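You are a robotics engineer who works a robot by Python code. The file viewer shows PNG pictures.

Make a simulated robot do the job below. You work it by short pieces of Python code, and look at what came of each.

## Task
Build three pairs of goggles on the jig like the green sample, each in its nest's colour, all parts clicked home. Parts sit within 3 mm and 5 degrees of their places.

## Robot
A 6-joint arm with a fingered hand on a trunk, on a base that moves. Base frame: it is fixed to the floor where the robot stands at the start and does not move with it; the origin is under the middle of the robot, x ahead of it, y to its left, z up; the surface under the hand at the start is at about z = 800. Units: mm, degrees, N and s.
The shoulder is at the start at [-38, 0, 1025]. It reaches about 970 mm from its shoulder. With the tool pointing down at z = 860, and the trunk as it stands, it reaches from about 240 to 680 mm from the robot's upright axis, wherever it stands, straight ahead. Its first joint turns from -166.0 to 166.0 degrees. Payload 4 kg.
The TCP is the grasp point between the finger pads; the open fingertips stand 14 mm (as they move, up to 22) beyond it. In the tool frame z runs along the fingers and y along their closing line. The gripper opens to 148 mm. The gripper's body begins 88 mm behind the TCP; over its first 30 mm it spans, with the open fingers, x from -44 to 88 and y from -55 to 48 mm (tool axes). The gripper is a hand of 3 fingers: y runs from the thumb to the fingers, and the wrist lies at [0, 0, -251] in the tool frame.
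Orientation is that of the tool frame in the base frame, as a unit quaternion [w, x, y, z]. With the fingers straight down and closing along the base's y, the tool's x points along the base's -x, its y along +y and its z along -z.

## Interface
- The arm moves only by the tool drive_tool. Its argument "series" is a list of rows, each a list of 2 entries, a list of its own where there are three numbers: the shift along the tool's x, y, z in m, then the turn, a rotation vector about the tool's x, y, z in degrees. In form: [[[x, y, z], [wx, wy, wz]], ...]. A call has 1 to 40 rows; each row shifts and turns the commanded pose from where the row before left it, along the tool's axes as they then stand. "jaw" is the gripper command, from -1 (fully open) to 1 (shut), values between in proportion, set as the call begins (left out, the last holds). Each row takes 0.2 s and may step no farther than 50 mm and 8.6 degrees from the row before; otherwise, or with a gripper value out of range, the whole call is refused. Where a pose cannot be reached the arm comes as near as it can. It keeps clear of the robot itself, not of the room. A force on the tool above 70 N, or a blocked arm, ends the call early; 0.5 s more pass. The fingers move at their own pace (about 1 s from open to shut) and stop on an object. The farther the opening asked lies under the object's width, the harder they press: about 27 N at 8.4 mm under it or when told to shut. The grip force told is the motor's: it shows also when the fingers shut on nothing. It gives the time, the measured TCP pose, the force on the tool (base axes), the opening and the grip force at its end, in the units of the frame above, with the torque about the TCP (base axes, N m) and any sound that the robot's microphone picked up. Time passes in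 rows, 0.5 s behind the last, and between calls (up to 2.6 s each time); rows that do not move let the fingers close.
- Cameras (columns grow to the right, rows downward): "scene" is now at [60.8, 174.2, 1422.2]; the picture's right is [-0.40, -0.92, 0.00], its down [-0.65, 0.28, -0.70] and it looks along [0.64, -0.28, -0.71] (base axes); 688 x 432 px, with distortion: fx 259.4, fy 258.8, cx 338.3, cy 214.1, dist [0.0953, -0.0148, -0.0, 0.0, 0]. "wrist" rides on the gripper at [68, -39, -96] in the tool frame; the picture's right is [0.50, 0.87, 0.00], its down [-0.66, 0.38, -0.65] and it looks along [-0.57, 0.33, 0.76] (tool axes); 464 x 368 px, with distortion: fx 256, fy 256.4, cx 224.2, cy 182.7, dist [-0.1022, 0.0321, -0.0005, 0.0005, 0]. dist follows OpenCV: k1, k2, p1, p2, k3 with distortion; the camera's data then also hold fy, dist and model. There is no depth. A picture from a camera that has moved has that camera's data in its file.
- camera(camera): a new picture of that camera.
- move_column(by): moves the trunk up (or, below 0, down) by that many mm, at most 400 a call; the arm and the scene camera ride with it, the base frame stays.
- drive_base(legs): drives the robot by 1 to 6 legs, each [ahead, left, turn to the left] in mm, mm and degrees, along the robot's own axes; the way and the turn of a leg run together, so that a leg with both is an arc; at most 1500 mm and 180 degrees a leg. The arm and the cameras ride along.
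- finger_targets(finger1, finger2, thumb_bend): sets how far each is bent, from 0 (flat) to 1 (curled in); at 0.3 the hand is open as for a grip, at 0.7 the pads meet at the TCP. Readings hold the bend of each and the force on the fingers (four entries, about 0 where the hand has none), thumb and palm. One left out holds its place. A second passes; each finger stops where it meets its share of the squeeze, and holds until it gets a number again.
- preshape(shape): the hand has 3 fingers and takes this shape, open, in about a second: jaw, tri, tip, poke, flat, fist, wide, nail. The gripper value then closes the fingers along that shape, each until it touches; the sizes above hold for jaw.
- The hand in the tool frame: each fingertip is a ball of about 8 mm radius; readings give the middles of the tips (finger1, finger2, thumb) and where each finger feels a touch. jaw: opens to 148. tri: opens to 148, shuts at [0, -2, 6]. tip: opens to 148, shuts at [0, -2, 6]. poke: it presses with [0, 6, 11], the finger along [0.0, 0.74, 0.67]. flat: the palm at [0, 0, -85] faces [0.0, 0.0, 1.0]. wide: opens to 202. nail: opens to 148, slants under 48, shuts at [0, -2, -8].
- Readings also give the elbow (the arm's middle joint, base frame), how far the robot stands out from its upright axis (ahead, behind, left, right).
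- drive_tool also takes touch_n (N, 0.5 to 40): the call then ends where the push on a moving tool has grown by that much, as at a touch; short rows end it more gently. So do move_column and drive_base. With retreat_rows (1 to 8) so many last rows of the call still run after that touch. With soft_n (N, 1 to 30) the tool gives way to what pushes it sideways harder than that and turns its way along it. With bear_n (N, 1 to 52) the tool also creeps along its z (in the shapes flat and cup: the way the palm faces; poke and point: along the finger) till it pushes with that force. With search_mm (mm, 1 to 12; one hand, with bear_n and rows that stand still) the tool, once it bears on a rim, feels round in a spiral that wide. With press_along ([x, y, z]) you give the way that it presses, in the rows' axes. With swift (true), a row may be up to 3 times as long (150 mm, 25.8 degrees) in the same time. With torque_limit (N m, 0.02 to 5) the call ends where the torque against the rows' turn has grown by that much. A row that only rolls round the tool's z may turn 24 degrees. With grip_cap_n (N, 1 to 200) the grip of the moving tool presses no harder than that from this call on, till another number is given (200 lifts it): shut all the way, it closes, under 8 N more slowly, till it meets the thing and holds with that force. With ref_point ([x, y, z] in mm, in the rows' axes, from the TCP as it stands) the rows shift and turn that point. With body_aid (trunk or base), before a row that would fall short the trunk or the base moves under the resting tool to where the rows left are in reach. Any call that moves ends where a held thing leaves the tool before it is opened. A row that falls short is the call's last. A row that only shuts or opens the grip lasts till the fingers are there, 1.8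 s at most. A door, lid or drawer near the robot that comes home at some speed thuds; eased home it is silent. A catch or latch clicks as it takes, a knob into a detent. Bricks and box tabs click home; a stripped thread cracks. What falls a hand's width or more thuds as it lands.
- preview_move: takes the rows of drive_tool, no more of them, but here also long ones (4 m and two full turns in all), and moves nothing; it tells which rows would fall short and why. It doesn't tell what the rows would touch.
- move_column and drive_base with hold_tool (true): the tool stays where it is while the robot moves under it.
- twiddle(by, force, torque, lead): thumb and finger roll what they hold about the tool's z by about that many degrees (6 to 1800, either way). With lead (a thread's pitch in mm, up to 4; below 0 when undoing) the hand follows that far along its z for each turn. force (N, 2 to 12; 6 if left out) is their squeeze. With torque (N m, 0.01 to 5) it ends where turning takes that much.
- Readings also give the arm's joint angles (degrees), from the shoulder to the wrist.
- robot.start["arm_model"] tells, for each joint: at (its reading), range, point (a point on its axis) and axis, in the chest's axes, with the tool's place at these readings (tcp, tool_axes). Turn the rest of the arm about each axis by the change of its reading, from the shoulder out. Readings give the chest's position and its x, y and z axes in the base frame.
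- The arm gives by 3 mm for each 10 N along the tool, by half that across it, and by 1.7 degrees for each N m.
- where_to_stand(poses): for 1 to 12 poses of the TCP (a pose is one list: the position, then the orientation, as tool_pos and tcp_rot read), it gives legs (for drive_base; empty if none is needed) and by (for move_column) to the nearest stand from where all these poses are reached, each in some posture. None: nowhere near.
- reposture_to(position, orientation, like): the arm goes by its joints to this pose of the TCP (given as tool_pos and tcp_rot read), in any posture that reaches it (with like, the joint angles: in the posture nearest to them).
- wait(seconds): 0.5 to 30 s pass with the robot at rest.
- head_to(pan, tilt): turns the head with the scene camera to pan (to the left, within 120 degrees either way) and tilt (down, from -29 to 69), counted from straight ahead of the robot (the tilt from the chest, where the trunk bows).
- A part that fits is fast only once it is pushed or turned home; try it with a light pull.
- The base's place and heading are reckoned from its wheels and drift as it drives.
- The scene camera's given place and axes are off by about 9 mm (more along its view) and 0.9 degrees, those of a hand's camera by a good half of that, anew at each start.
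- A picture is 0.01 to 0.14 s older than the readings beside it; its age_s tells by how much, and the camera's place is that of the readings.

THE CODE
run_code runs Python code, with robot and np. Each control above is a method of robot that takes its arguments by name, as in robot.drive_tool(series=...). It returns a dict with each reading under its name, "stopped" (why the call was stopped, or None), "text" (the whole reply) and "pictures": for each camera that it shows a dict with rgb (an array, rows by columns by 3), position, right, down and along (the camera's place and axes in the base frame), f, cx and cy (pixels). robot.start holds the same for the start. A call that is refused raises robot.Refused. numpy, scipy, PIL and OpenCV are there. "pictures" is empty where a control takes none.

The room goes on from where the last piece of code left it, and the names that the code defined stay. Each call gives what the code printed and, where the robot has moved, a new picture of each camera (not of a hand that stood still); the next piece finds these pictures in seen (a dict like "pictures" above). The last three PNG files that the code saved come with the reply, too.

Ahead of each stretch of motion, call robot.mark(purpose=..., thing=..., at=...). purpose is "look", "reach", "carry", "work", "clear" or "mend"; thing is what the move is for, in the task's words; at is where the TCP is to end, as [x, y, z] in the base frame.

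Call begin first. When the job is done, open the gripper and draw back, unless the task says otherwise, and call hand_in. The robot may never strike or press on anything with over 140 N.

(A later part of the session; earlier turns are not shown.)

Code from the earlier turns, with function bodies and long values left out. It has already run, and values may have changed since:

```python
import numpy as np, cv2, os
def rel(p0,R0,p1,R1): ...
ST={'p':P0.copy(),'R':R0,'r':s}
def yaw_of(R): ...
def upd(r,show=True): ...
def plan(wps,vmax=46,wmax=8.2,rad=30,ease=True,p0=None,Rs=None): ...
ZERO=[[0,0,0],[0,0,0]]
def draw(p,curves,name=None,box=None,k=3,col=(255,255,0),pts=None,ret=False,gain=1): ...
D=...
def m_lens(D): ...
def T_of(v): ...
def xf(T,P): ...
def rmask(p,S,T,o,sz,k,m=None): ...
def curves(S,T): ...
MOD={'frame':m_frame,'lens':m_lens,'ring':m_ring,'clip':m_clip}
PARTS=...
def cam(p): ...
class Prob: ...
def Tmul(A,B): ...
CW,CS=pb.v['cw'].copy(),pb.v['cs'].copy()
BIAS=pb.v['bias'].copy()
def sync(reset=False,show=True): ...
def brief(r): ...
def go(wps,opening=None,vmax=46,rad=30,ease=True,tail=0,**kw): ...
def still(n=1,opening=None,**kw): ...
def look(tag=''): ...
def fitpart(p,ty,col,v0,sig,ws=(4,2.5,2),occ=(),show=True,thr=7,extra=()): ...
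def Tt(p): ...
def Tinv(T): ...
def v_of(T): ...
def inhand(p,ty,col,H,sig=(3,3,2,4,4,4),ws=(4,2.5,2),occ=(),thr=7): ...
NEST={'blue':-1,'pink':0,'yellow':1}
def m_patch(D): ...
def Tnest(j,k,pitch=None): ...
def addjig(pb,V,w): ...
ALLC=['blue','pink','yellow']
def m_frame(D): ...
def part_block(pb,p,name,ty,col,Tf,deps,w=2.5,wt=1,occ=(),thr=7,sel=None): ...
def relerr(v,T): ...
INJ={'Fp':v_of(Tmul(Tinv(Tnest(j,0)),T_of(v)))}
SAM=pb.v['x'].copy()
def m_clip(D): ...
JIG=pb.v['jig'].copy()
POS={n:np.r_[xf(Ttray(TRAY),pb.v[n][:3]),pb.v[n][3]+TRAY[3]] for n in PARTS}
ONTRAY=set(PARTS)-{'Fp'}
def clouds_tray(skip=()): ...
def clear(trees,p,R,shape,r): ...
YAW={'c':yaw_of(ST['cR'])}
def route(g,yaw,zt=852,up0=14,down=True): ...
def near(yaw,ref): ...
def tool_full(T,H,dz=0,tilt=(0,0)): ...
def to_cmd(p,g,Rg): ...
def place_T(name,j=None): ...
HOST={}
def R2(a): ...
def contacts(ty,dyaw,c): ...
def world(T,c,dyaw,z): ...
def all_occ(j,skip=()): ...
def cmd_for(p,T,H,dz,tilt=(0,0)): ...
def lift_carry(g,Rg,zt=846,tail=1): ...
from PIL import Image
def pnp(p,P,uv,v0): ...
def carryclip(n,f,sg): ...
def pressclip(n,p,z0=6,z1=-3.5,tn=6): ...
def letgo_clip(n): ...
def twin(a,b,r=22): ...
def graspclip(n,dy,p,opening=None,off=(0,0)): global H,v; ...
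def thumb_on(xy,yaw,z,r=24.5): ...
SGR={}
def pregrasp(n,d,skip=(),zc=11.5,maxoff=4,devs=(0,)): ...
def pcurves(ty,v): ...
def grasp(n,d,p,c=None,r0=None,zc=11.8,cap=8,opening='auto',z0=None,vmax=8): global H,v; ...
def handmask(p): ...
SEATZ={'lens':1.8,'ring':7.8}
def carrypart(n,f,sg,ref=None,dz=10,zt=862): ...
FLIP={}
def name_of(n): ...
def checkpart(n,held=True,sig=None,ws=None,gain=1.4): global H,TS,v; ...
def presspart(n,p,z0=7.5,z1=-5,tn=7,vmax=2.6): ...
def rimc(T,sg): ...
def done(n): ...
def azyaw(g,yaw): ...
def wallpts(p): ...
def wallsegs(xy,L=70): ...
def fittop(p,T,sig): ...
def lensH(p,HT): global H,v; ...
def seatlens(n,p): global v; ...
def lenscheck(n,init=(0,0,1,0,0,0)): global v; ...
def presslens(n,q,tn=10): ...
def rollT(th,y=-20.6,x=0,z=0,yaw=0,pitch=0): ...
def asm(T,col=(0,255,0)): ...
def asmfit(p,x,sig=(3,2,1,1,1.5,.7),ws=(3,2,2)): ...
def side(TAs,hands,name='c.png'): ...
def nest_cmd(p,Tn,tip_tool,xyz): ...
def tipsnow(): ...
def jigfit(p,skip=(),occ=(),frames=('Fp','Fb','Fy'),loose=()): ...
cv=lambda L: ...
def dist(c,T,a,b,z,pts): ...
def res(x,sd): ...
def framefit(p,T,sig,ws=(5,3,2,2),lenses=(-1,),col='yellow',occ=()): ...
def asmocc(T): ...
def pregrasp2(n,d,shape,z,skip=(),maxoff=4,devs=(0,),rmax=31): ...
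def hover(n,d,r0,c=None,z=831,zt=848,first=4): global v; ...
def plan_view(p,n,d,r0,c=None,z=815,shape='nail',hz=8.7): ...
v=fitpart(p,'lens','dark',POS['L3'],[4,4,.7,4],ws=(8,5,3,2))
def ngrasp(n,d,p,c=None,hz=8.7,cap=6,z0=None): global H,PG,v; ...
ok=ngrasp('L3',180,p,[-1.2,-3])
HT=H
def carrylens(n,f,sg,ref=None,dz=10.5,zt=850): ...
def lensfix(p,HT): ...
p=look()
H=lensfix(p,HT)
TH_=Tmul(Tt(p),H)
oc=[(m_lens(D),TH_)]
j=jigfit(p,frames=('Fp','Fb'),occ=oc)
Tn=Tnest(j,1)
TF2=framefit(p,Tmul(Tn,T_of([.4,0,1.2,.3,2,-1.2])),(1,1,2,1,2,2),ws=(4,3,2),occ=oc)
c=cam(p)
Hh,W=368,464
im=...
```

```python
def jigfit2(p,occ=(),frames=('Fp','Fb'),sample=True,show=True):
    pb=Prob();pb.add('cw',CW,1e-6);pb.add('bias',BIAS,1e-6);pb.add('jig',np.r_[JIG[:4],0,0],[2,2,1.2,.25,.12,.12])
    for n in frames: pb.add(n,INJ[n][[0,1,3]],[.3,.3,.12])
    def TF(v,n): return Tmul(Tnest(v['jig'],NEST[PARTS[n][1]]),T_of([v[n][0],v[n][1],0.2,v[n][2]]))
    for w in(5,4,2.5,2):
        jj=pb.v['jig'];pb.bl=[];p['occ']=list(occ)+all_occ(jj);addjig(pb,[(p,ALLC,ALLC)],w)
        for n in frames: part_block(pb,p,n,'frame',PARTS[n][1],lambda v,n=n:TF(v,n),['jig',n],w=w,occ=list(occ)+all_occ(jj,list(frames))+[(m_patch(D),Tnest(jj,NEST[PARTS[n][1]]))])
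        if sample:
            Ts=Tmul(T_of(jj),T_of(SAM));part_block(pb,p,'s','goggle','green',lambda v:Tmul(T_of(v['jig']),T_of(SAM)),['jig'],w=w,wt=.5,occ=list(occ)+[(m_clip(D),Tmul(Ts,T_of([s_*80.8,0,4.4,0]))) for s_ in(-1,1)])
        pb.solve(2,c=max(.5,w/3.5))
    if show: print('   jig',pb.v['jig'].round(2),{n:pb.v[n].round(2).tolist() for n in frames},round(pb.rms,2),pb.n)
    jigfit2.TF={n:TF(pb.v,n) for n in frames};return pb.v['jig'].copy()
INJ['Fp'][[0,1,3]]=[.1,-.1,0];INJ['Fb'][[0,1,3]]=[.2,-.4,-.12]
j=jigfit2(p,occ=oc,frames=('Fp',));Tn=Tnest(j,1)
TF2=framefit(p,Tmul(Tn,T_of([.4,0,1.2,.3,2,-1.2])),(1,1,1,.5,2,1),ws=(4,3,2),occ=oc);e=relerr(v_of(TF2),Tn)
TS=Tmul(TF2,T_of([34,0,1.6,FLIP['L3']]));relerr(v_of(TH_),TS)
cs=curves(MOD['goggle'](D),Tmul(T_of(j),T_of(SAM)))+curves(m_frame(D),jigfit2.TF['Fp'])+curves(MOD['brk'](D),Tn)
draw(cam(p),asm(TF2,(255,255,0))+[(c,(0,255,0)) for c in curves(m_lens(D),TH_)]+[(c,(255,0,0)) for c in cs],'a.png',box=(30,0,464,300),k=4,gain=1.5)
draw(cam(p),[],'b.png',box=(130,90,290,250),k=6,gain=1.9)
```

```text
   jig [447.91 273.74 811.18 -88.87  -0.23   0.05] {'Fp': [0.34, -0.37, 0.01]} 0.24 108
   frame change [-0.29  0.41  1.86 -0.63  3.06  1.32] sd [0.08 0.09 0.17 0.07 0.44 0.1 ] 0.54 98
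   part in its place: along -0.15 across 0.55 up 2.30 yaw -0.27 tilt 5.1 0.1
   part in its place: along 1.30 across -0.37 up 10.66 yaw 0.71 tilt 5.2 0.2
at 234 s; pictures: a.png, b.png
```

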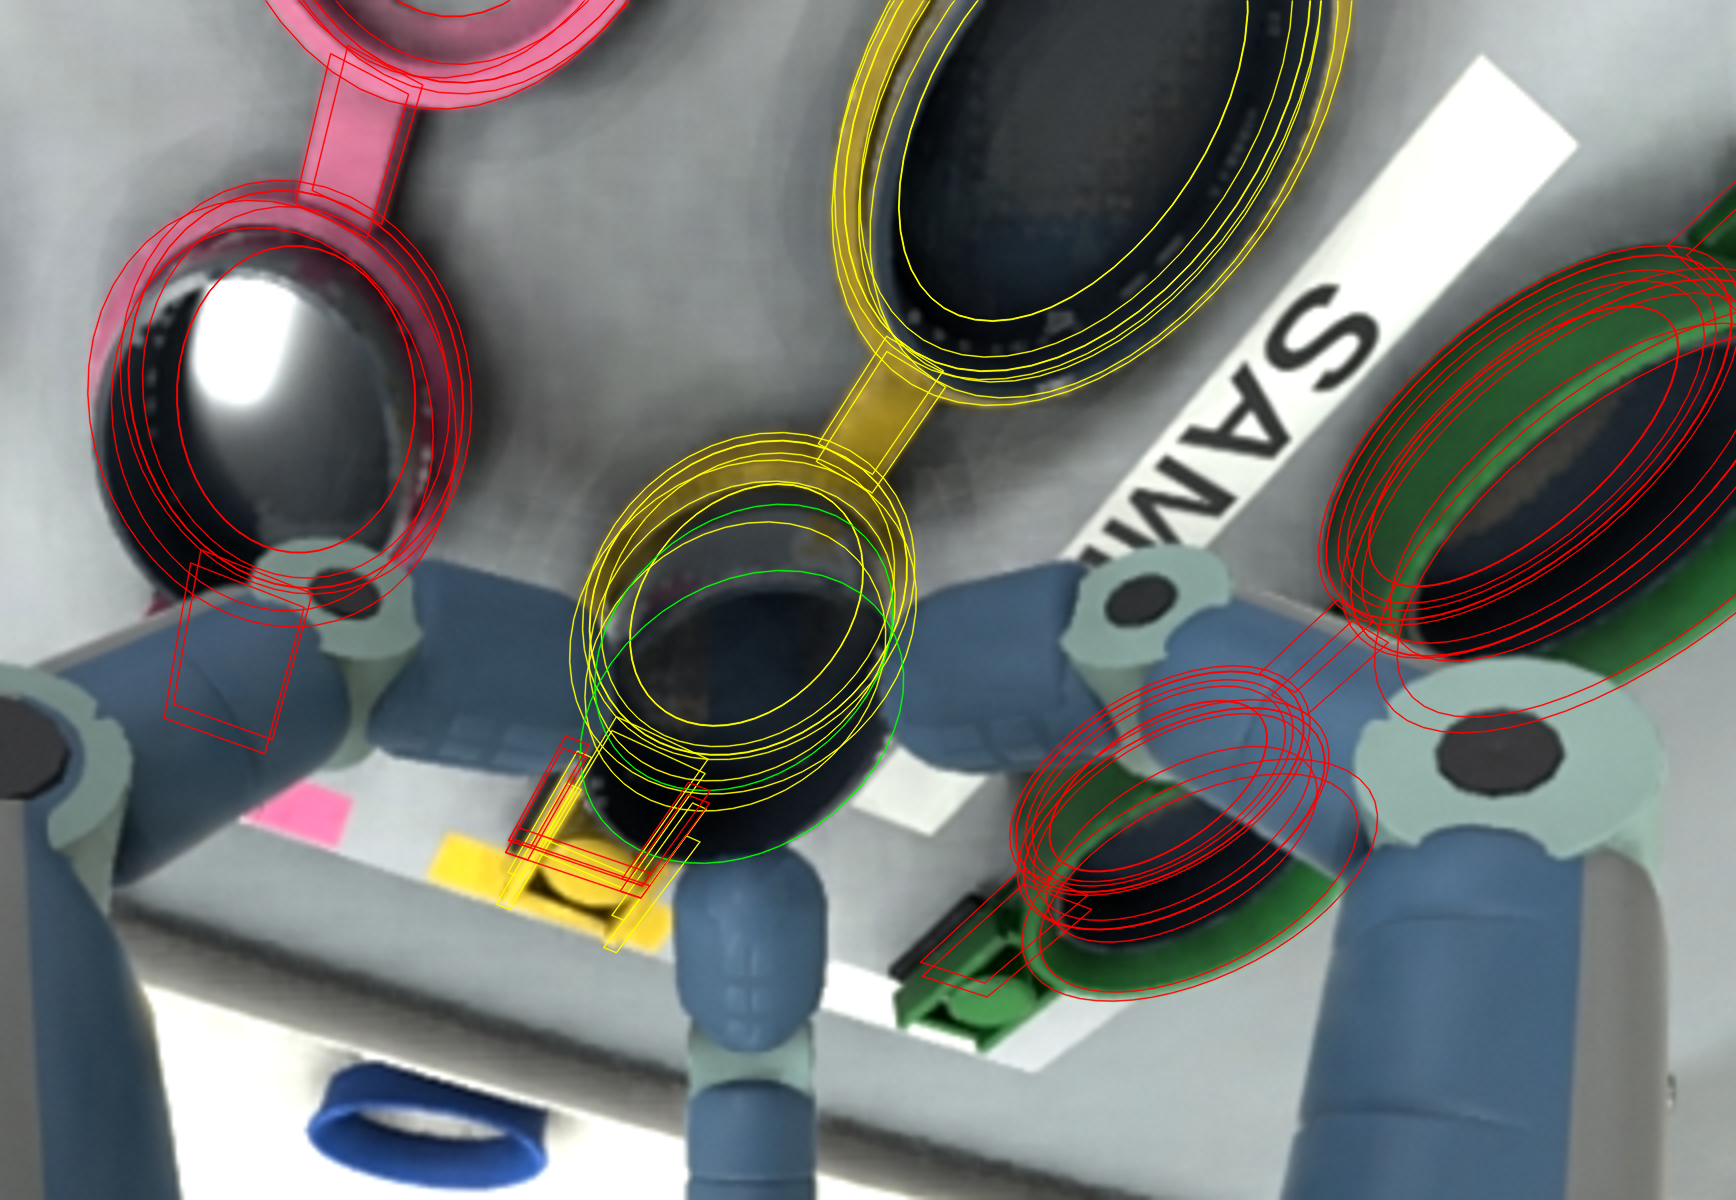

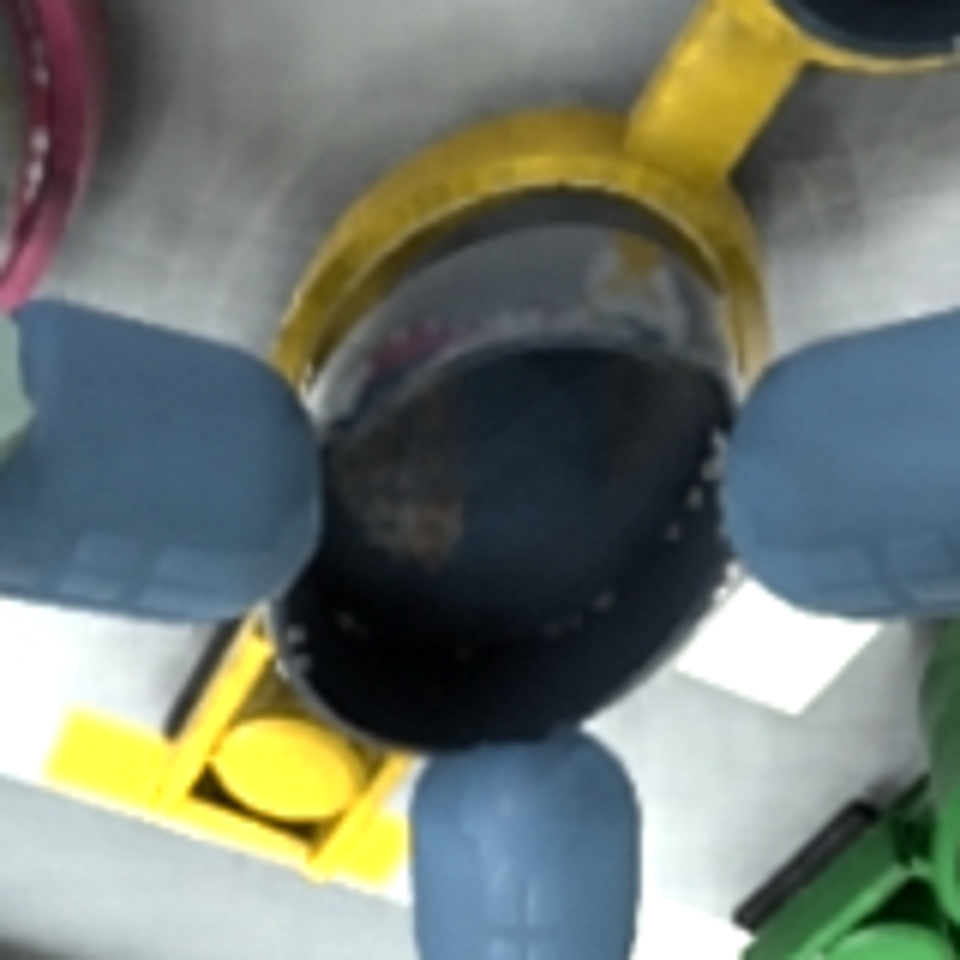

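```python
mouth=xf(Tinv(Tn),xf(TF2,np.array([[34,0,7.5]])))[0];print(mouth)
def lenscmd(x_,y_,z_): return cmd_for(p,Tmul(Tn,T_of([x_,y_,z_,FLIP['L3']])),H,0)
robot.mark(purpose='mend',thing='yellow frame',at=list(lenscmd(34,-3,5)[0]))
r=go([lenscmd(mouth[0],mouth[1],12),lenscmd(mouth[0],mouth[1],6.3),lenscmd(mouth[0],mouth[1]-1.8,5.6),lenscmd(mouth[0],mouth[1]-3.2,4.6)],vmax=1.7,rad=.5,ease=False,touch_n=3)
p=look();H=lensfix(p,HT);TH_=Tmul(Tt(p),H);oc=[(m_lens(D),TH_)]
j=jigfit2(p,occ=oc,frames=('Fp',));Tn=Tnest(j,1)
TF2=framefit(p,Tmul(Tn,T_of([0,-.3,.8,0,1.5,0])),(1,1,1,.5,3,1),ws=(5,4,3,2),occ=oc);e=relerr(v_of(TF2),Tn)
TS=Tmul(TF2,T_of([34,0,1.6,FLIP['L3']]));relerr(v_of(TH_),TS)
draw(cam(p),asm(TF2,(255,255,0))+[(c,(0,255,0)) for c in curves(m_lens(D),TH_)],'a.png',box=(60,0,400,300),k=4,gain=1.5)
```

```text
[33.86725453 -0.27173381  9.68416627]
t 236.2 F [1.2, 0.0, 0.0] T [0.02, -0.02, -0.03] open 32.7 grip 6.0 ff [5.3, 4.4, 5.2] stop stopped in row 8: the force on the tool changed by as much as was asked; the commanded pose now lies on the row's line, as far along as the tool got {'touch': [[20.2, 7.3, -0.9], [-17.5, 6.3, 0.2], [1.5, -20.3, -1.2]]}
   at [509.6 239.2 825.3] [-90.34  -0.04  -0.61] off cmd [0. 0. 0.] [0. 0. 0.]
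   shift in hand [0.36 0.09 0.26] n 7
   jig [447.01 274.77 810.83 -88.88  -0.2    0.07] {'Fp': [0.27, -0.37, 0.06]} 0.3 98
   frame change [-0.21  0.28 -1.36 -0.15 -0.96 -0.96] sd [0.09 0.13 0.23 0.09 0.65 0.11] 0.34 60
   part in its place: along -0.05 across -0.26 up 0.02 yaw -0.17 tilt 0.5 -1.0
   part in its place: along -1.04 across 0.49 up 3.72 yaw 0.49 tilt 0.8 -0.8
at 236 s; pictures: scene, wrist, a.png
```

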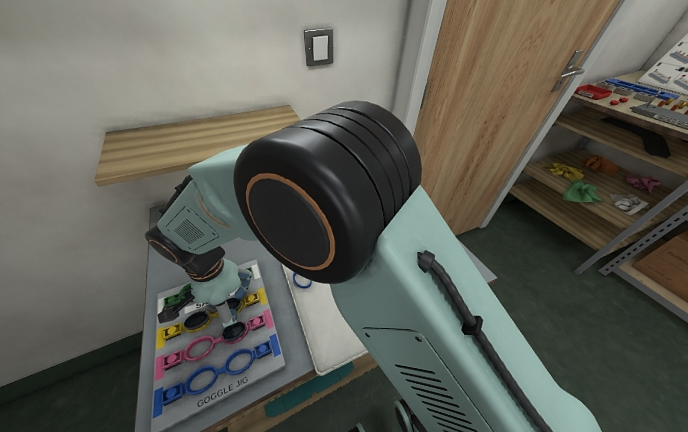

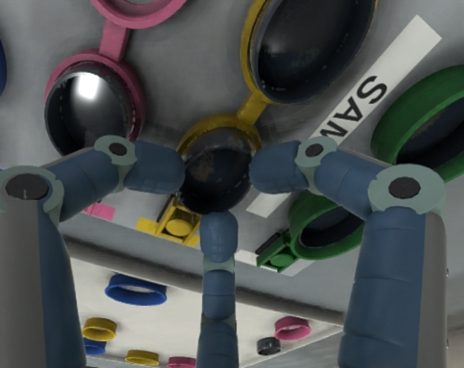

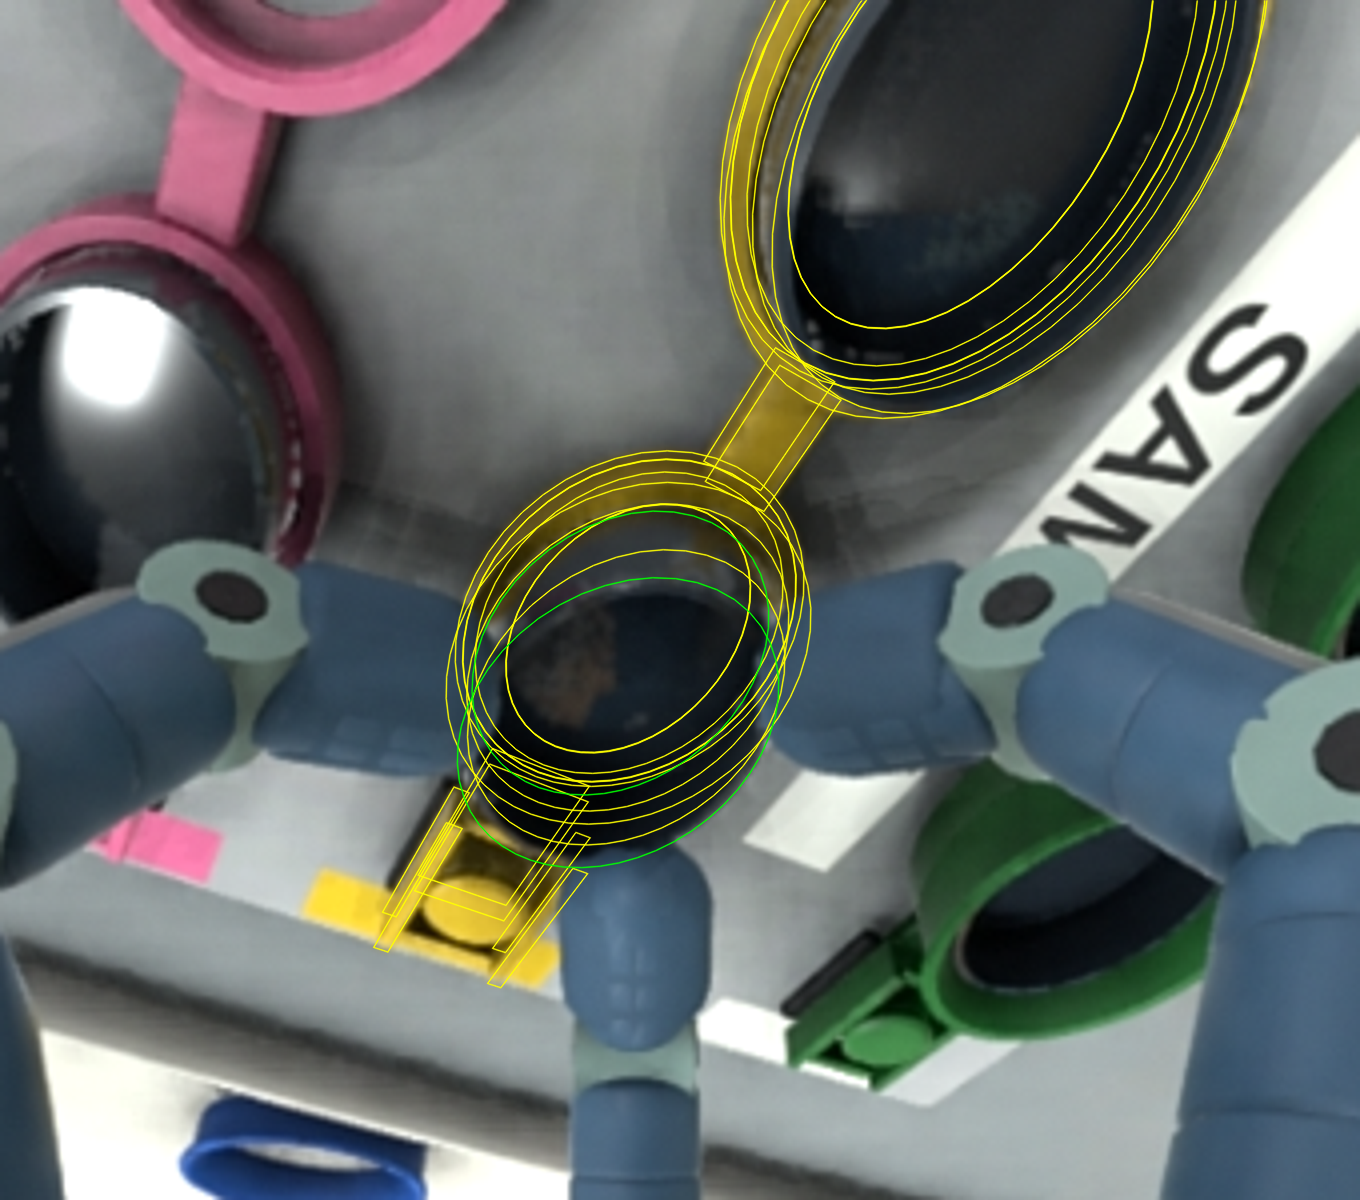

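```python
INJ['Fy'][[0,1,3]]=[0,-.3,0]
robot.mark(purpose='work',thing='lens',at=[510,239,821])
c0=ST['c'].copy()
r=go([(c0+[.7,-.3,-1.5],ST['cR']),(c0+[.7,-.3,-9],ST['cR'])],vmax=2,ease=False,rad=.5,touch_n=6,grip_cap_n=8);print('HEARD',r.get('heard'))
p=look();j=jigfit2(p,occ=[(m_lens(D),Tmul(Tt(p),H))],frames=('Fp','Fy'));TS=Tmul(jigfit2.TF['Fy'],T_of([34,0,1.6,FLIP['L3']]));relerr(v_of(Tmul(Tt(p),H)),TS)
draw(cam(p),[(c,(255,255,0)) for c in curves(m_lens(D),TS)],'a.png',box=(130,90,290,250),k=6,gain=1.9)
```

```text
t 237.8 F [1.0, 2.7, 1.1] T [-0.03, -0.03, -0.04] open 32.0 grip 8.1 ff [7.1, 6.4, 7.0] stop stopped in row 5: the force on the tool changed by as much as was asked; the commanded pose now lies on the row's line, as far along as the tool got {'touch': [[20.7, 7.7, 0.3], [-17.0, 5.0, -1.4], [2.3, -19.3, -1.0]], 'heard': 'snap'}
   at [511.  238.9 823.3] [-90.35   0.12  -0.59] off cmd [0. 0. 0.] [0. 0. 0.]
HEARD snap
   jig [447.53 274.52 812.96 -88.76  -0.18   0.08] {'Fp': [0.3, -0.41, 0.11], 'Fy': [0.22, -0.35, -0.16]} 0.22 131
   part in its place: along -0.94 across -0.33 up -0.06 yaw 0.35 tilt 0.1 0.1
at 238 s; pictures: scene, wrist, a.png
```

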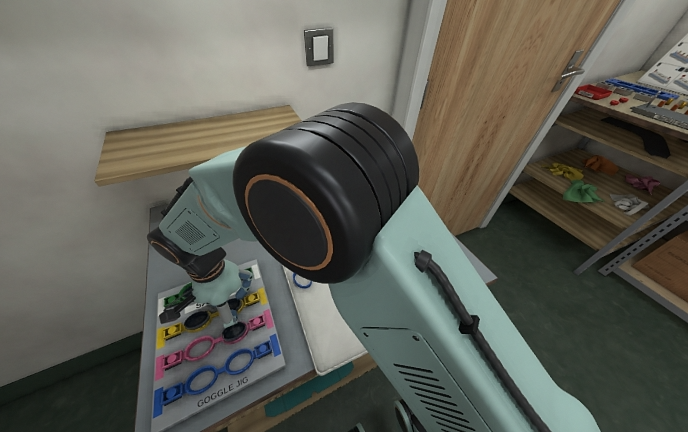

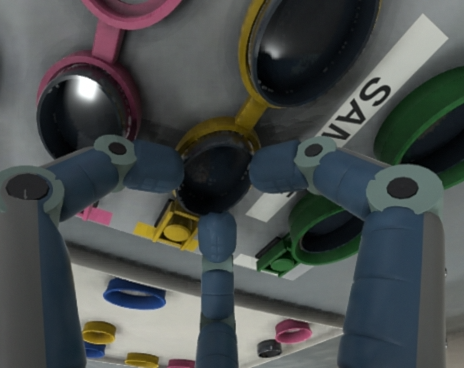

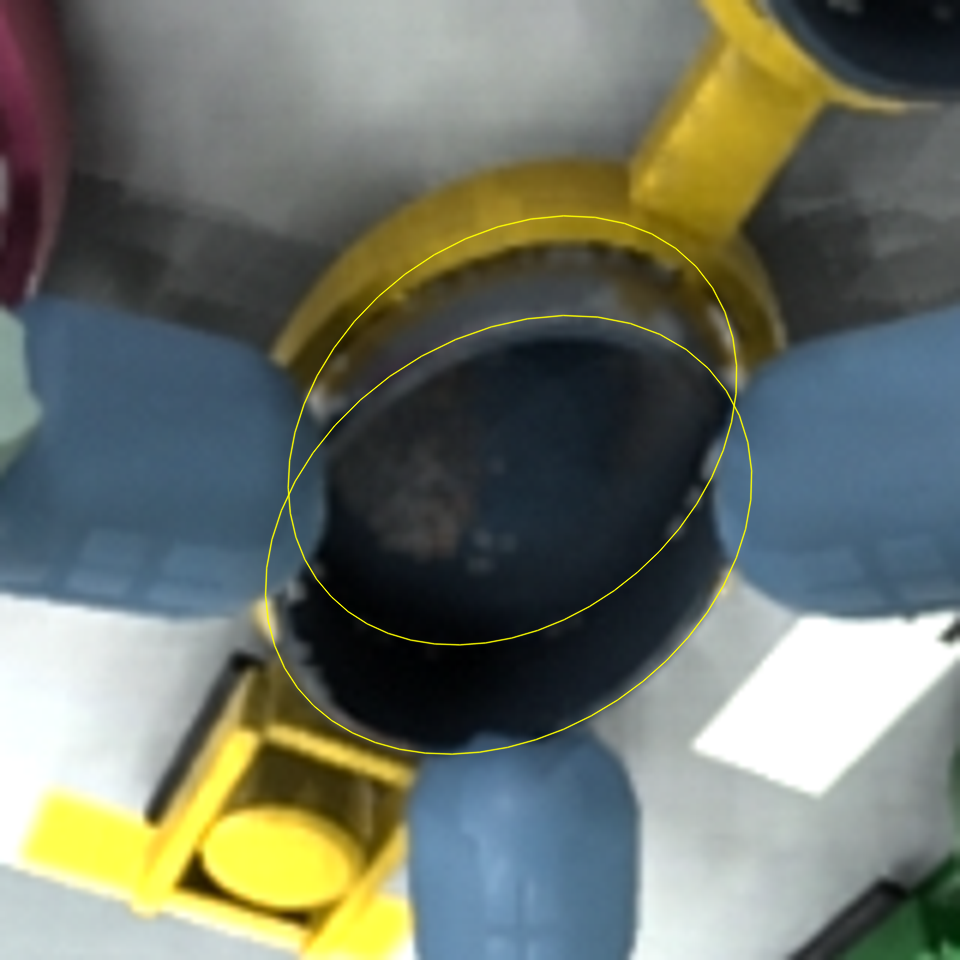

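```python
def letgo(n,opening=41):
    done(n);robot.mark(purpose='clear',thing=name_of(n),at=list(ST['q']+[0,0,25]));r=still(1,opening=opening,grip_cap_n=200);return r
r=letgo('L3')
p=hover('L5',0,28.5,z=830)
plan_view(p,'L5',0,28.5)
```

```text
t 238.9 F [0.0, -0.2, -0.4] T [0.04, 0.0, 0.02] open 40.5 grip 0.0 ff [0.0, 0.1, 0.3] stop None {'mean force': [0.62, 1.09, 0.48], 'touch': [None, None, [-0.3, -47.7, -4.9]]}
   at [509.5 236.9 821.8] [-90.4    0.08  -0.5 ] off cmd [-1.5 -2.  -1.5] [-0.05 -0.04  0.09]
   yaw -90 -> -96
t 242.3 F [0.3, -0.2, 0.5] T [0.02, -0.03, -0.02] open 40.1 grip 0.1 ff [0.1, 0.0, 0.0] stop None 
   at [ 736.3 -177.4  829.5] [-95.95   0.09   0.3 ] off cmd [-2.9 -3.6 -0.5] [-0.19  0.09  0.3 ]
   fit lens [ 736.61 -175.35  803.56  -99.32] sd [0.08 0.16 0.23 0.53] rms 0.42 n 41
   tips [[25.2, 14.0, -8.1], [-24.9, 14.2, -7.9], [0.3, -28.0, -8.0]]
   clearance [(-0.6, 'wall', 0), (0.9, 'P2', 2), (56.1, 'Y2', 2)]
at 242 s; pictures: scene, wrist, a.png, b.png
```

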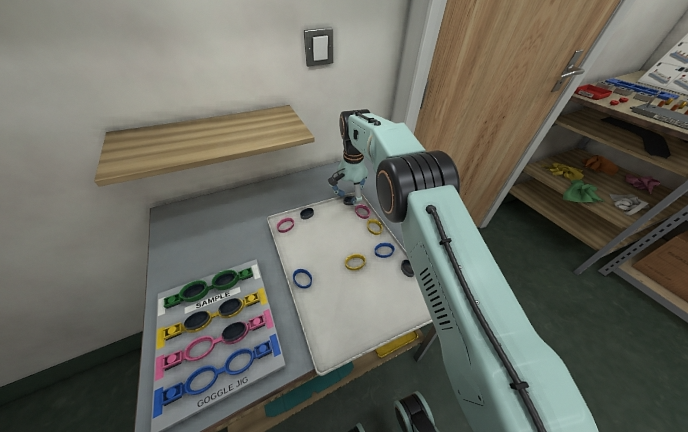

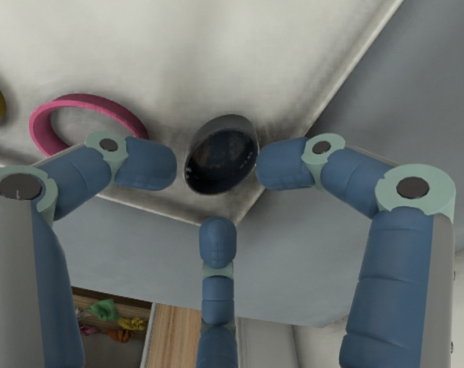

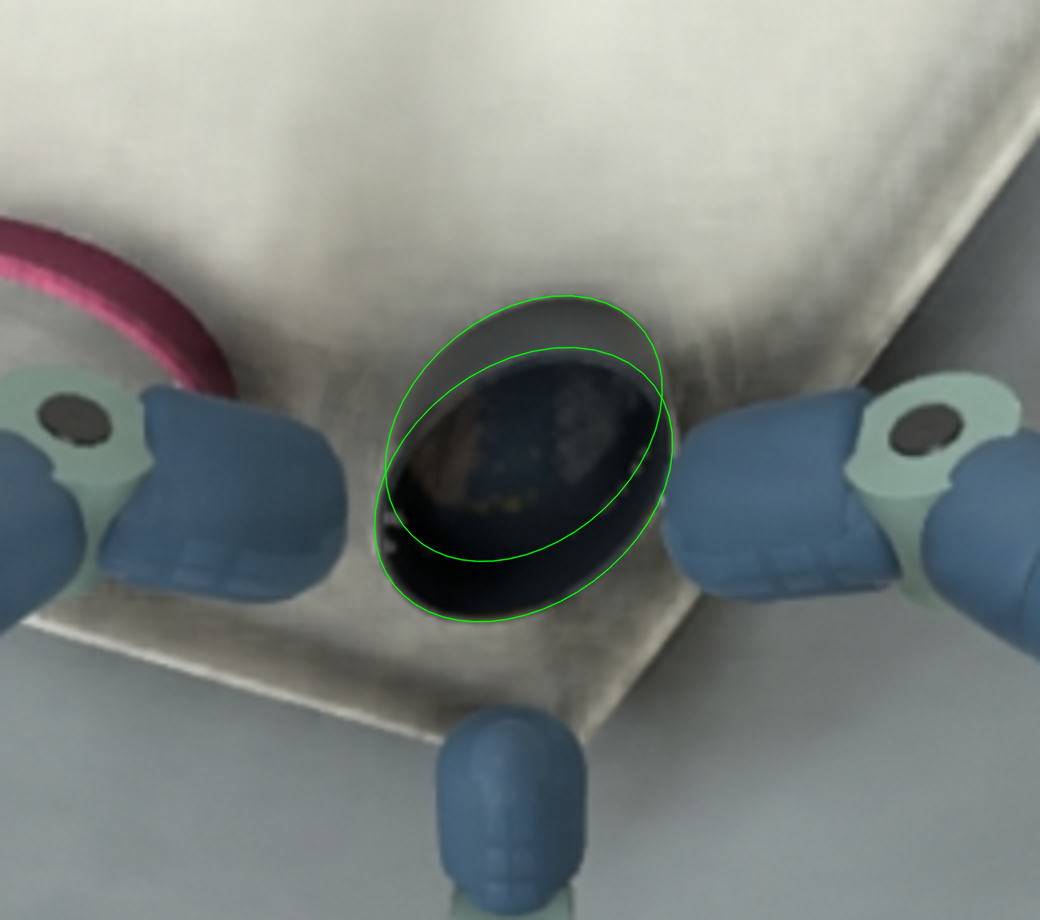

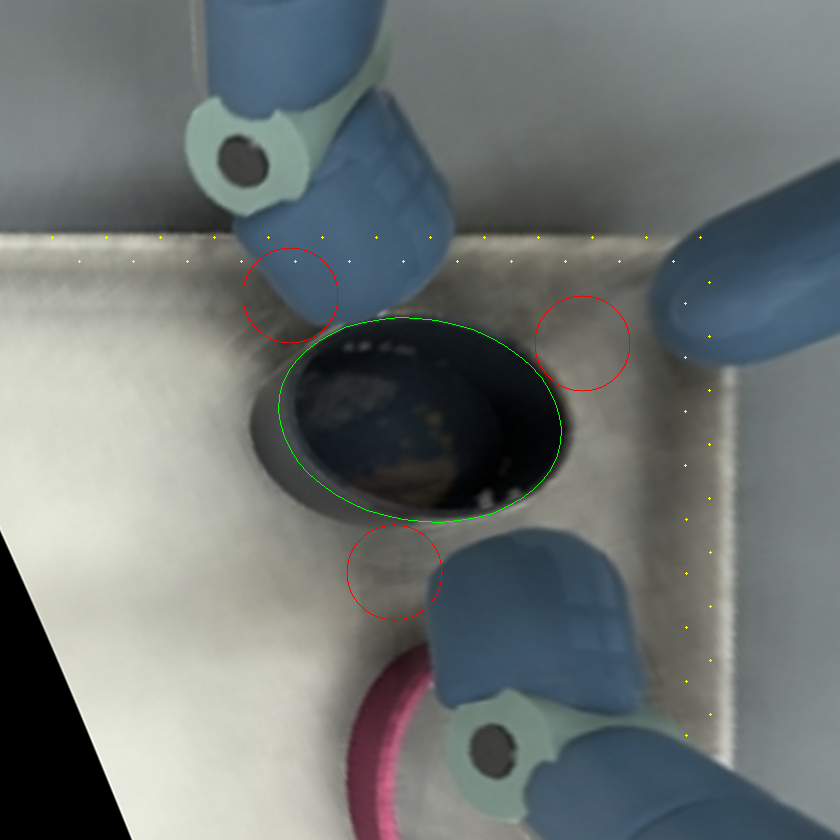

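```python
def ngrasp(n,d,p,c=None,hz=8.7,cap=6,z0=None,dev=0,opening=None):
    global H,v,PG,HT
    ty,col=PARTS[n][:2];c=SGR[ty,d][0] if c is None else np.array(c,float)
    g,Rg=to_cmd(p,*world(T_of(v),c,d+dev,v[2]+hz));c0=ST['c'].copy();q0=p['q'].copy();vh=v.copy()
    r=go([(g+[0,0,z0 or 15.5-hz+1],Rg),(g,Rg)],vmax=7,rad=2,opening=opening)
    if r['stopped'] or max(r['finger forces'])>2.5: print('contact on the way down');return False
    p=look();vv=vh+np.r_[p['q']-(q0+g-c0),0]
    v=fitpart(p,ty,col,vv,[1.5,1.5,.3,2]);H=Tmul(Tinv(Tt(p)),T_of(v));print('   before',H[0].round(1))
    r=still(2,opening=0,grip_cap_n=cap)
    p=look();PG=p;H,v=inhand(p,ty,col,H,(2,2,.15,4,.3,.3),ws=(6,4,2.5,2));HT=H
    draw(cam(p),pcurves(ty,v),'c.png',(140,110,300,250),6,(0,255,0),gain=1.4);print('   tips',r['fingertips'])
    return r['finger_force']>2 and min(r['finger forces'][:2]+r['finger forces'][4:5])>.8 and abs(r['opening']-2*(SGR[ty,d][1]-10))<6
def lenshover(n):
    global H,TS
    f,sg=HOST[n];p=look();H=lensfix(p,HT);T=Tmul(Tt(p),H)
    j=jigfit2(p,occ=[(m_lens(D),T)],frames=('Fp','Fb','Fy'));TS=Tmul(jigfit2.TF[f],T_of([sg*34,0,1.6,FLIP[n]]));e=relerr(v_of(T),TS)
    draw(cam(p),curves(m_lens(D),T)+[(c,(255,255,0)) for c in curves(m_frame(D),jigfit2.TF[f])],'a.png',box=(110,60,330,260),k=5,col=(0,255,0),gain=1.6);return p,e
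for dev in(0,4,8): 
    g,R=world(T_of(v),[0,2.2],dev,804+9.2);print(dev,clear(clouds_tray(['L5']),g,R,'nail',29.7),contacts('lens',dev,np.array([0,2.2]))[0].round(1))
ok=ngrasp('L5',0,p,[0,2.2],hz=9.1,dev=7,opening=44);print(ok)
if ok: r=carrylens('L5','Fp',-1);p,e=lenshover('L5')
```

```text
0 [(-0.2, 'wall', 0), (1.0, 'P2', 2), (55.3, 'Y2', 2)] [27.9 27.9 27. ]
4 [(-0.2, 'P2', 2), (0.7, 'wall', 0), (53.8, 'Y2', 2)] [28.5 27.3 27. ]
8 [(-0.9, 'P2', 2), (1.9, 'wall', 0), (52.7, 'Y2', 2)] [29.1 26.7 27.1]
t 243.4 F [-0.2, -0.4, 0.6] T [-0.06, -0.01, -0.02] open 42.0 grip 0.1 ff [0.0, 0.0, 0.0] stop None 
   at [ 739.7 -172.9  812.7] [-92.64  -0.05   0.23] off cmd [-1.9 -0.9 -0.5] [-0.51 -0.05  0.23]
   fit lens [ 736.09 -173.36  803.24  -99.15] sd [0.07 0.13 0.16 0.45] rms 0.35 n 37
   before [-0.6 -3.6  9.5]
t 244.5 F [-0.1, -0.6, 0.0] T [0.02, 0.03, -0.01] open 33.9 grip 3.9 ff [3.2, 2.4, 3.3] stop None {'mean force': [0.12, -0.01, 0.31], 'touch': [[20.0, 6.7, -0.6], [-17.6, 5.3, -1.2], [1.4, -20.0, -3.7]]}
   at [ 739.7 -173.   813. ] [-92.65  -0.02   0.24] off cmd [-2.  -1.  -0.2] [-0.52 -0.02  0.24]
   fit lens [ 735.89 -173.41  803.47  -98.7    -0.04    0.05] sd [0.09 0.13 0.13 0.74 0.3  0.26] rms 0.27 n 27
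   in hand [-0.58 -3.77  9.53] angles [-6.05  0.01 -0.18]
   tips [[20.9, 12.6, -8.5], [-19.9, 12.1, -8.7], [-0.5, -26.2, -7.7]]
True
   yaw -96 -> -83
t 248.6 F [-0.8, 0.0, -0.8] T [0.02, 0.0, -0.02] open 32.3 grip 6.2 ff [5.4, 3.9, 6.0] stop None {'touch': [[19.5, 7.3, -0.3], [-18.4, 5.9, -1.3], [0.9, -20.2, -1.6]]}
   at [448.  308.5 833.8] [-82.94   0.15   0.18] off cmd [-1.2 -0.9 -0.1] [-0.18  0.17  0.  ]
   shift in hand [-1.65  0.2   1.9 ] n 17
   jig [446.37 274.88 811.95 -88.71  -0.09   0.08] {'Fp': [0.48, -0.2, -0.04], 'Fb': [0.79, -0.63, -0.14], 'Fy': [0.17, -0.5, -0.01]} 0.26 471
   part in its place: along -0.83 across -0.93 up 10.48 yaw 1.66 tilt 0.3 -0.1
at 249 s; pictures: scene, wrist, c.png, a.png
```

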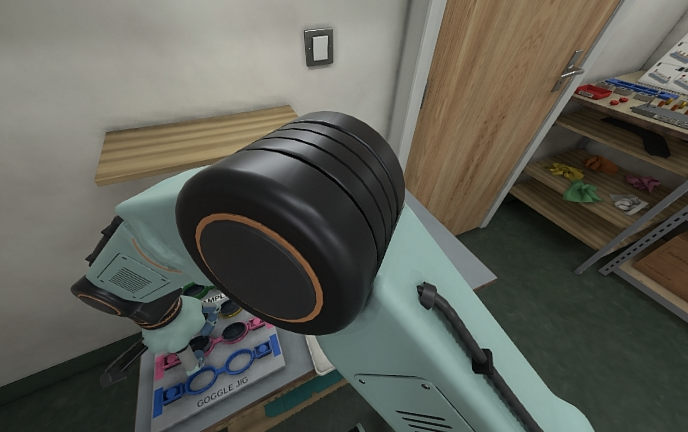

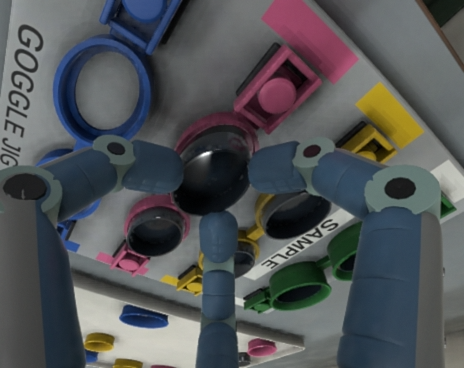

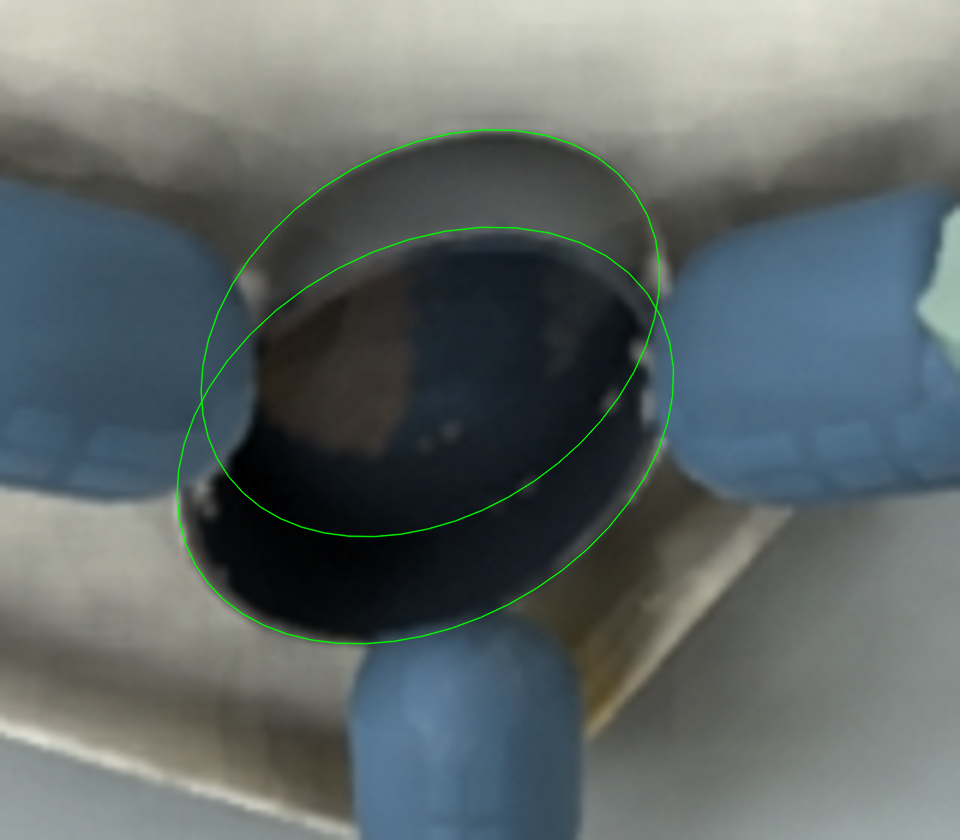

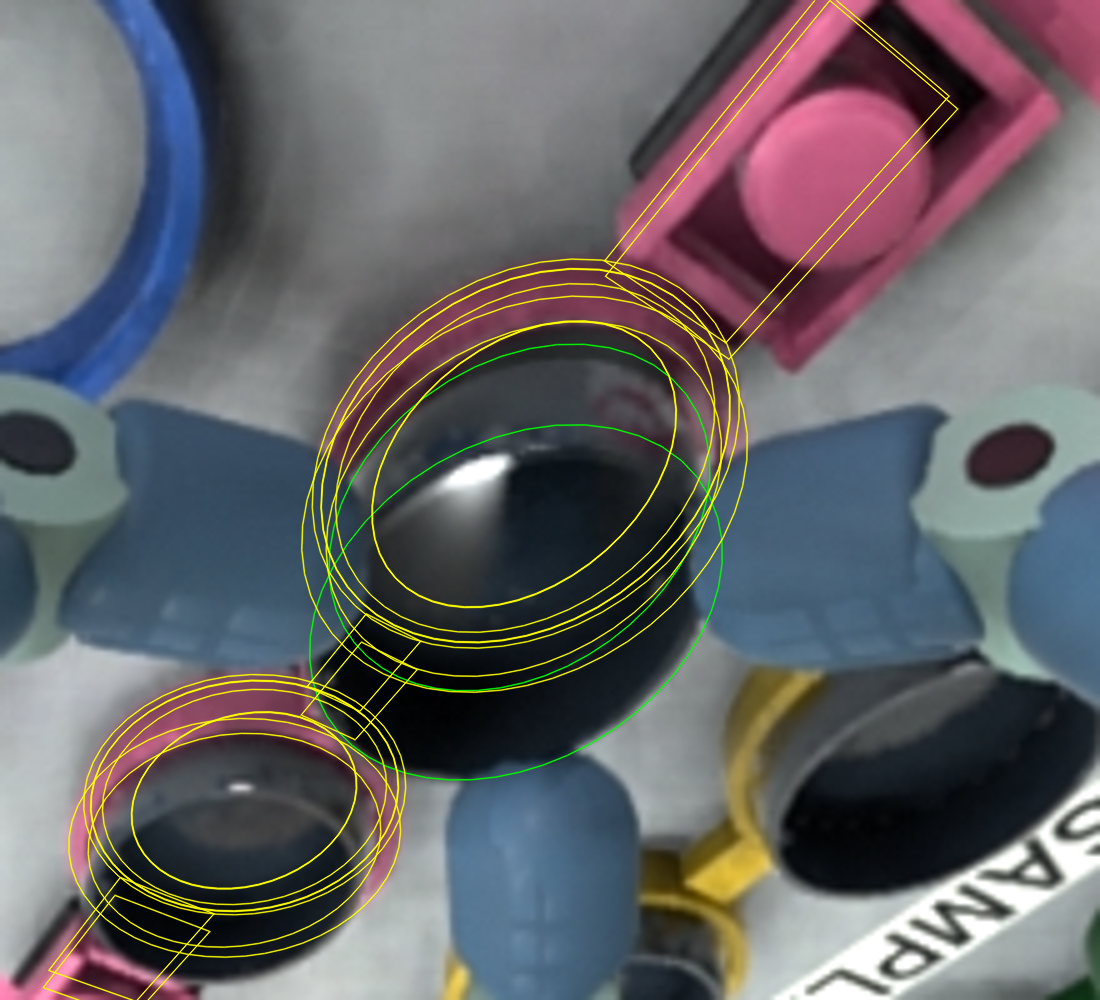

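```python
def blend(Ha,Hb,w): return Tmul(Ha,T_of(v_of(Tmul(Tinv(Ha),Hb))*w))
H=blend(HT,H,.25);relerr(v_of(Tmul(Tt(p),H)),TS)
def presslens(n,p,tn=6):
    g,Rg=cmd_for(p,TS,H,0);robot.mark(purpose='work',thing=name_of(n),at=list(g))
    r=go([(g+[0,0,7.5],Rg),(g+[0,0,-6],Rg)],vmax=2.5,ease=False,rad=1,touch_n=tn,grip_cap_n=8);print('HEARD',r.get('heard'))
    q=look();f,sg=HOST[n];j=jigfit2(q,occ=[(m_lens(D),Tmul(Tt(q),H))],frames=('Fp','Fb','Fy'));T=Tmul(jigfit2.TF[f],T_of([sg*34,0,1.6,FLIP[n]]));relerr(v_of(Tmul(Tt(q),H)),T)
    draw(cam(q),curves(m_lens(D),T),'a.png',box=(130,90,290,250),k=6,gain=1.7);return r
r=presslens('L5',p)
```

```text
part in its place: along 0.40 across -1.08 up 10.48 yaw 0.24 tilt 0.3 -0.1
t 250.4 F [0.4, 0.6, 1.0] T [-0.05, 0.04, -0.01] open 33.3 grip 7.9 ff [7.3, 5.4, 8.5] stop stopped in row 6: the force on the tool changed by as much as was asked; the commanded pose now lies on the row's line, as far along as the tool got {'touch': [[18.8, 7.5, -1.1], [-17.9, 5.0, -1.2], [1.8, -21.1, -2.8]], 'heard': 'snap'}
   at [449.2 308.8 823.4] [-83.35  -0.14   0.19] off cmd [0. 0. 0.] [0. 0. 0.]
HEARD snap
   jig [446.27 273.7  812.35 -88.72  -0.03   0.02] {'Fp': [-0.38, -0.36, -0.0], 'Fb': [0.72, -0.59, -0.11], 'Fy': [0.22, -0.44, -0.02]} 0.31 435
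   part in its place: along -0.17 across 0.37 up -0.30 yaw -0.20 tilt -0.1 -0.0
at 250 s; pictures: scene, wrist, a.png
```

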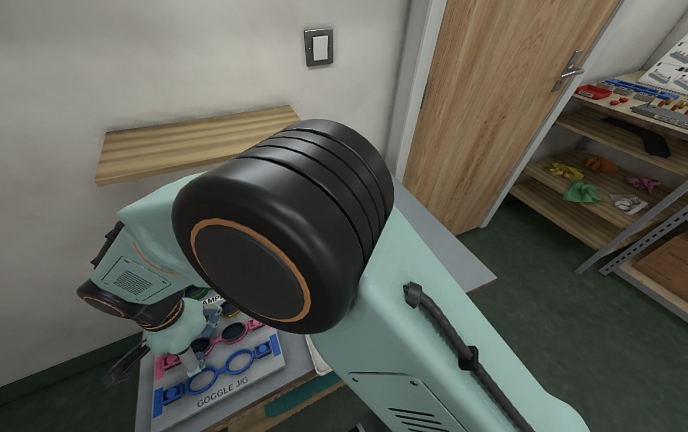

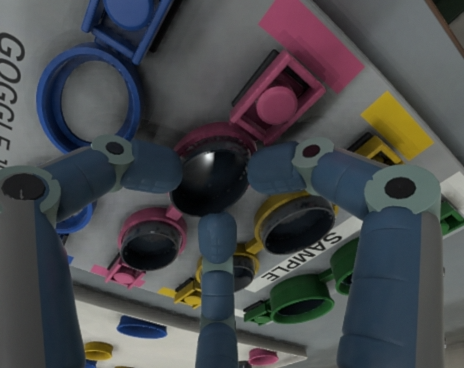

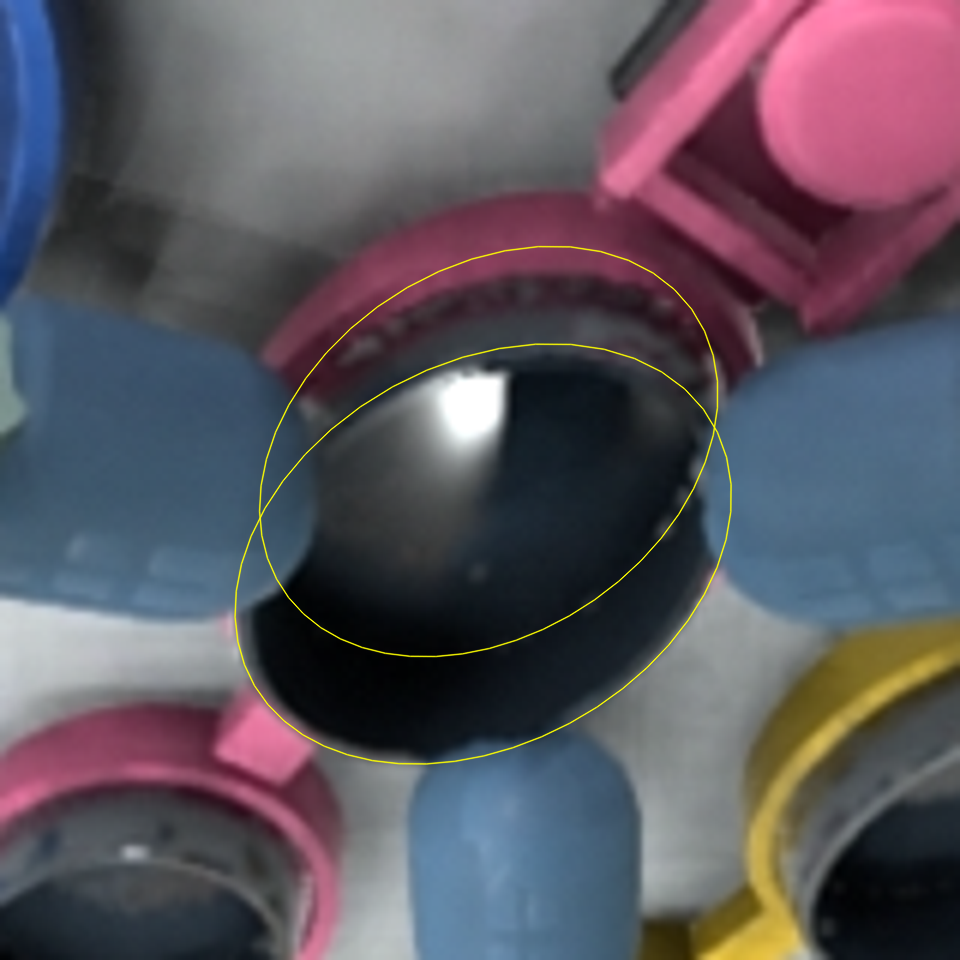

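```python
r=letgo('L5',42)
for dev in(0,-6,-12,-16):
    for c in([0,2.5],[0,1],[0,0]):
        g,R=world(T_of(POS['L4']),c,dev,804+9.1);print(dev,c,g.round(1),clear(clouds_tray(['L4']),g,R,'nail',29.7)[0],contacts('lens',dev,np.array(c))[0].round(1))
SGR['lens',-12]=(np.array([0,1.5]),27.5)
p=hover('L4',-12,29,z=830)
plan_view(p,'L4',-12,29)
```

```text
t 251.4 F [0.0, -1.2, -0.5] T [-0.01, 0.0, -0.01] open 40.9 grip 0.0 ff [0.1, 0.0, 0.1] stop None {'mean force': [0.31, 0.04, 0.23]}
   at [449.  308.9 823.1] [-83.32  -0.11   0.26] off cmd [-0.1  0.  -0.3] [0.03 0.03 0.07]
0 [0, 2.5] [736.6 -18.2 813.1] (-1.2, 'wall', 1) [27.7 27.7 27.3]
0 [0, 1] [735.2 -18.7 813.1] (-0.7, 'wall', 1) [28.8 28.8 25.8]
0 [0, 0] [734.2 -19.  813.1] (-0.3, 'wall', 1) [29.5 29.5 24.8]
-6 [0, 2.5] [736.6 -18.2 813.1] (-0.2, 'wall', 1) [26.8 28.6 27.4]
-6 [0, 1] [735.2 -18.7 813.1] (0.4, 'wall', 1) [28.  29.6 25.9]
-6 [0, 0] [734.2 -19.  813.1] (0.8, 'wall', 1) [28.8 30.2 24.9]
-12 [0, 2.5] [736.6 -18.2 813.1] (1.1, 'wall', 1) [25.9 29.5 27.5]
-12 [0, 1] [735.2 -18.7 813.1] (1.8, 'wall', 1) [27.2 30.4 26. ]
-12 [0, 0] [734.2 -19.  813.1] (2.3, 'wall', 1) [28.1 30.8 25. ]
-16 [0, 2.5] [736.6 -18.2 813.1] (2.2, 'wall', 1) [25.3 30.1 27.7]
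-16 [0, 1] [735.2 -18.7 813.1] (3.0, 'wall', 1) [26.7 30.8 26.2]
-16 [0, 0] [734.2 -19.  813.1] (3.4, 'wall', 1) [27.6 31.2 25.2]
   yaw -83 -> -82
t 254.8 F [0.6, -0.9, 0.9] T [-0.02, -0.02, 0.02] open 41.2 grip 0.0 ff [0.1, 0.0, 0.1] stop stopped in row 14: the arm was blocked (hand on something outside); the commanded pose is now the measured one {'the wrist leant on something, up to 21 N': '', 'stops so far': 1}
   at [731.  -12.3 835.9] [-82.29  -0.23   0.21] off cmd [0. 0. 0.] [0. 0. 0.]
   fit lens [734.77 -19.58 803.64 -74.47] sd [0.12 0.18 0.26 0.6 ] rms 0.31 n 40
   tips [[25.0, 14.5, -8.7], [-24.7, 15.5, -7.9], [0.2, -29.1, -8.4]]
   clearance [(2.3, 'wall', 1), (19.9, 'P1', 0), (121.2, 'P2', 1)]
at 255 s; pictures: scene, wrist, a.png, b.png
```

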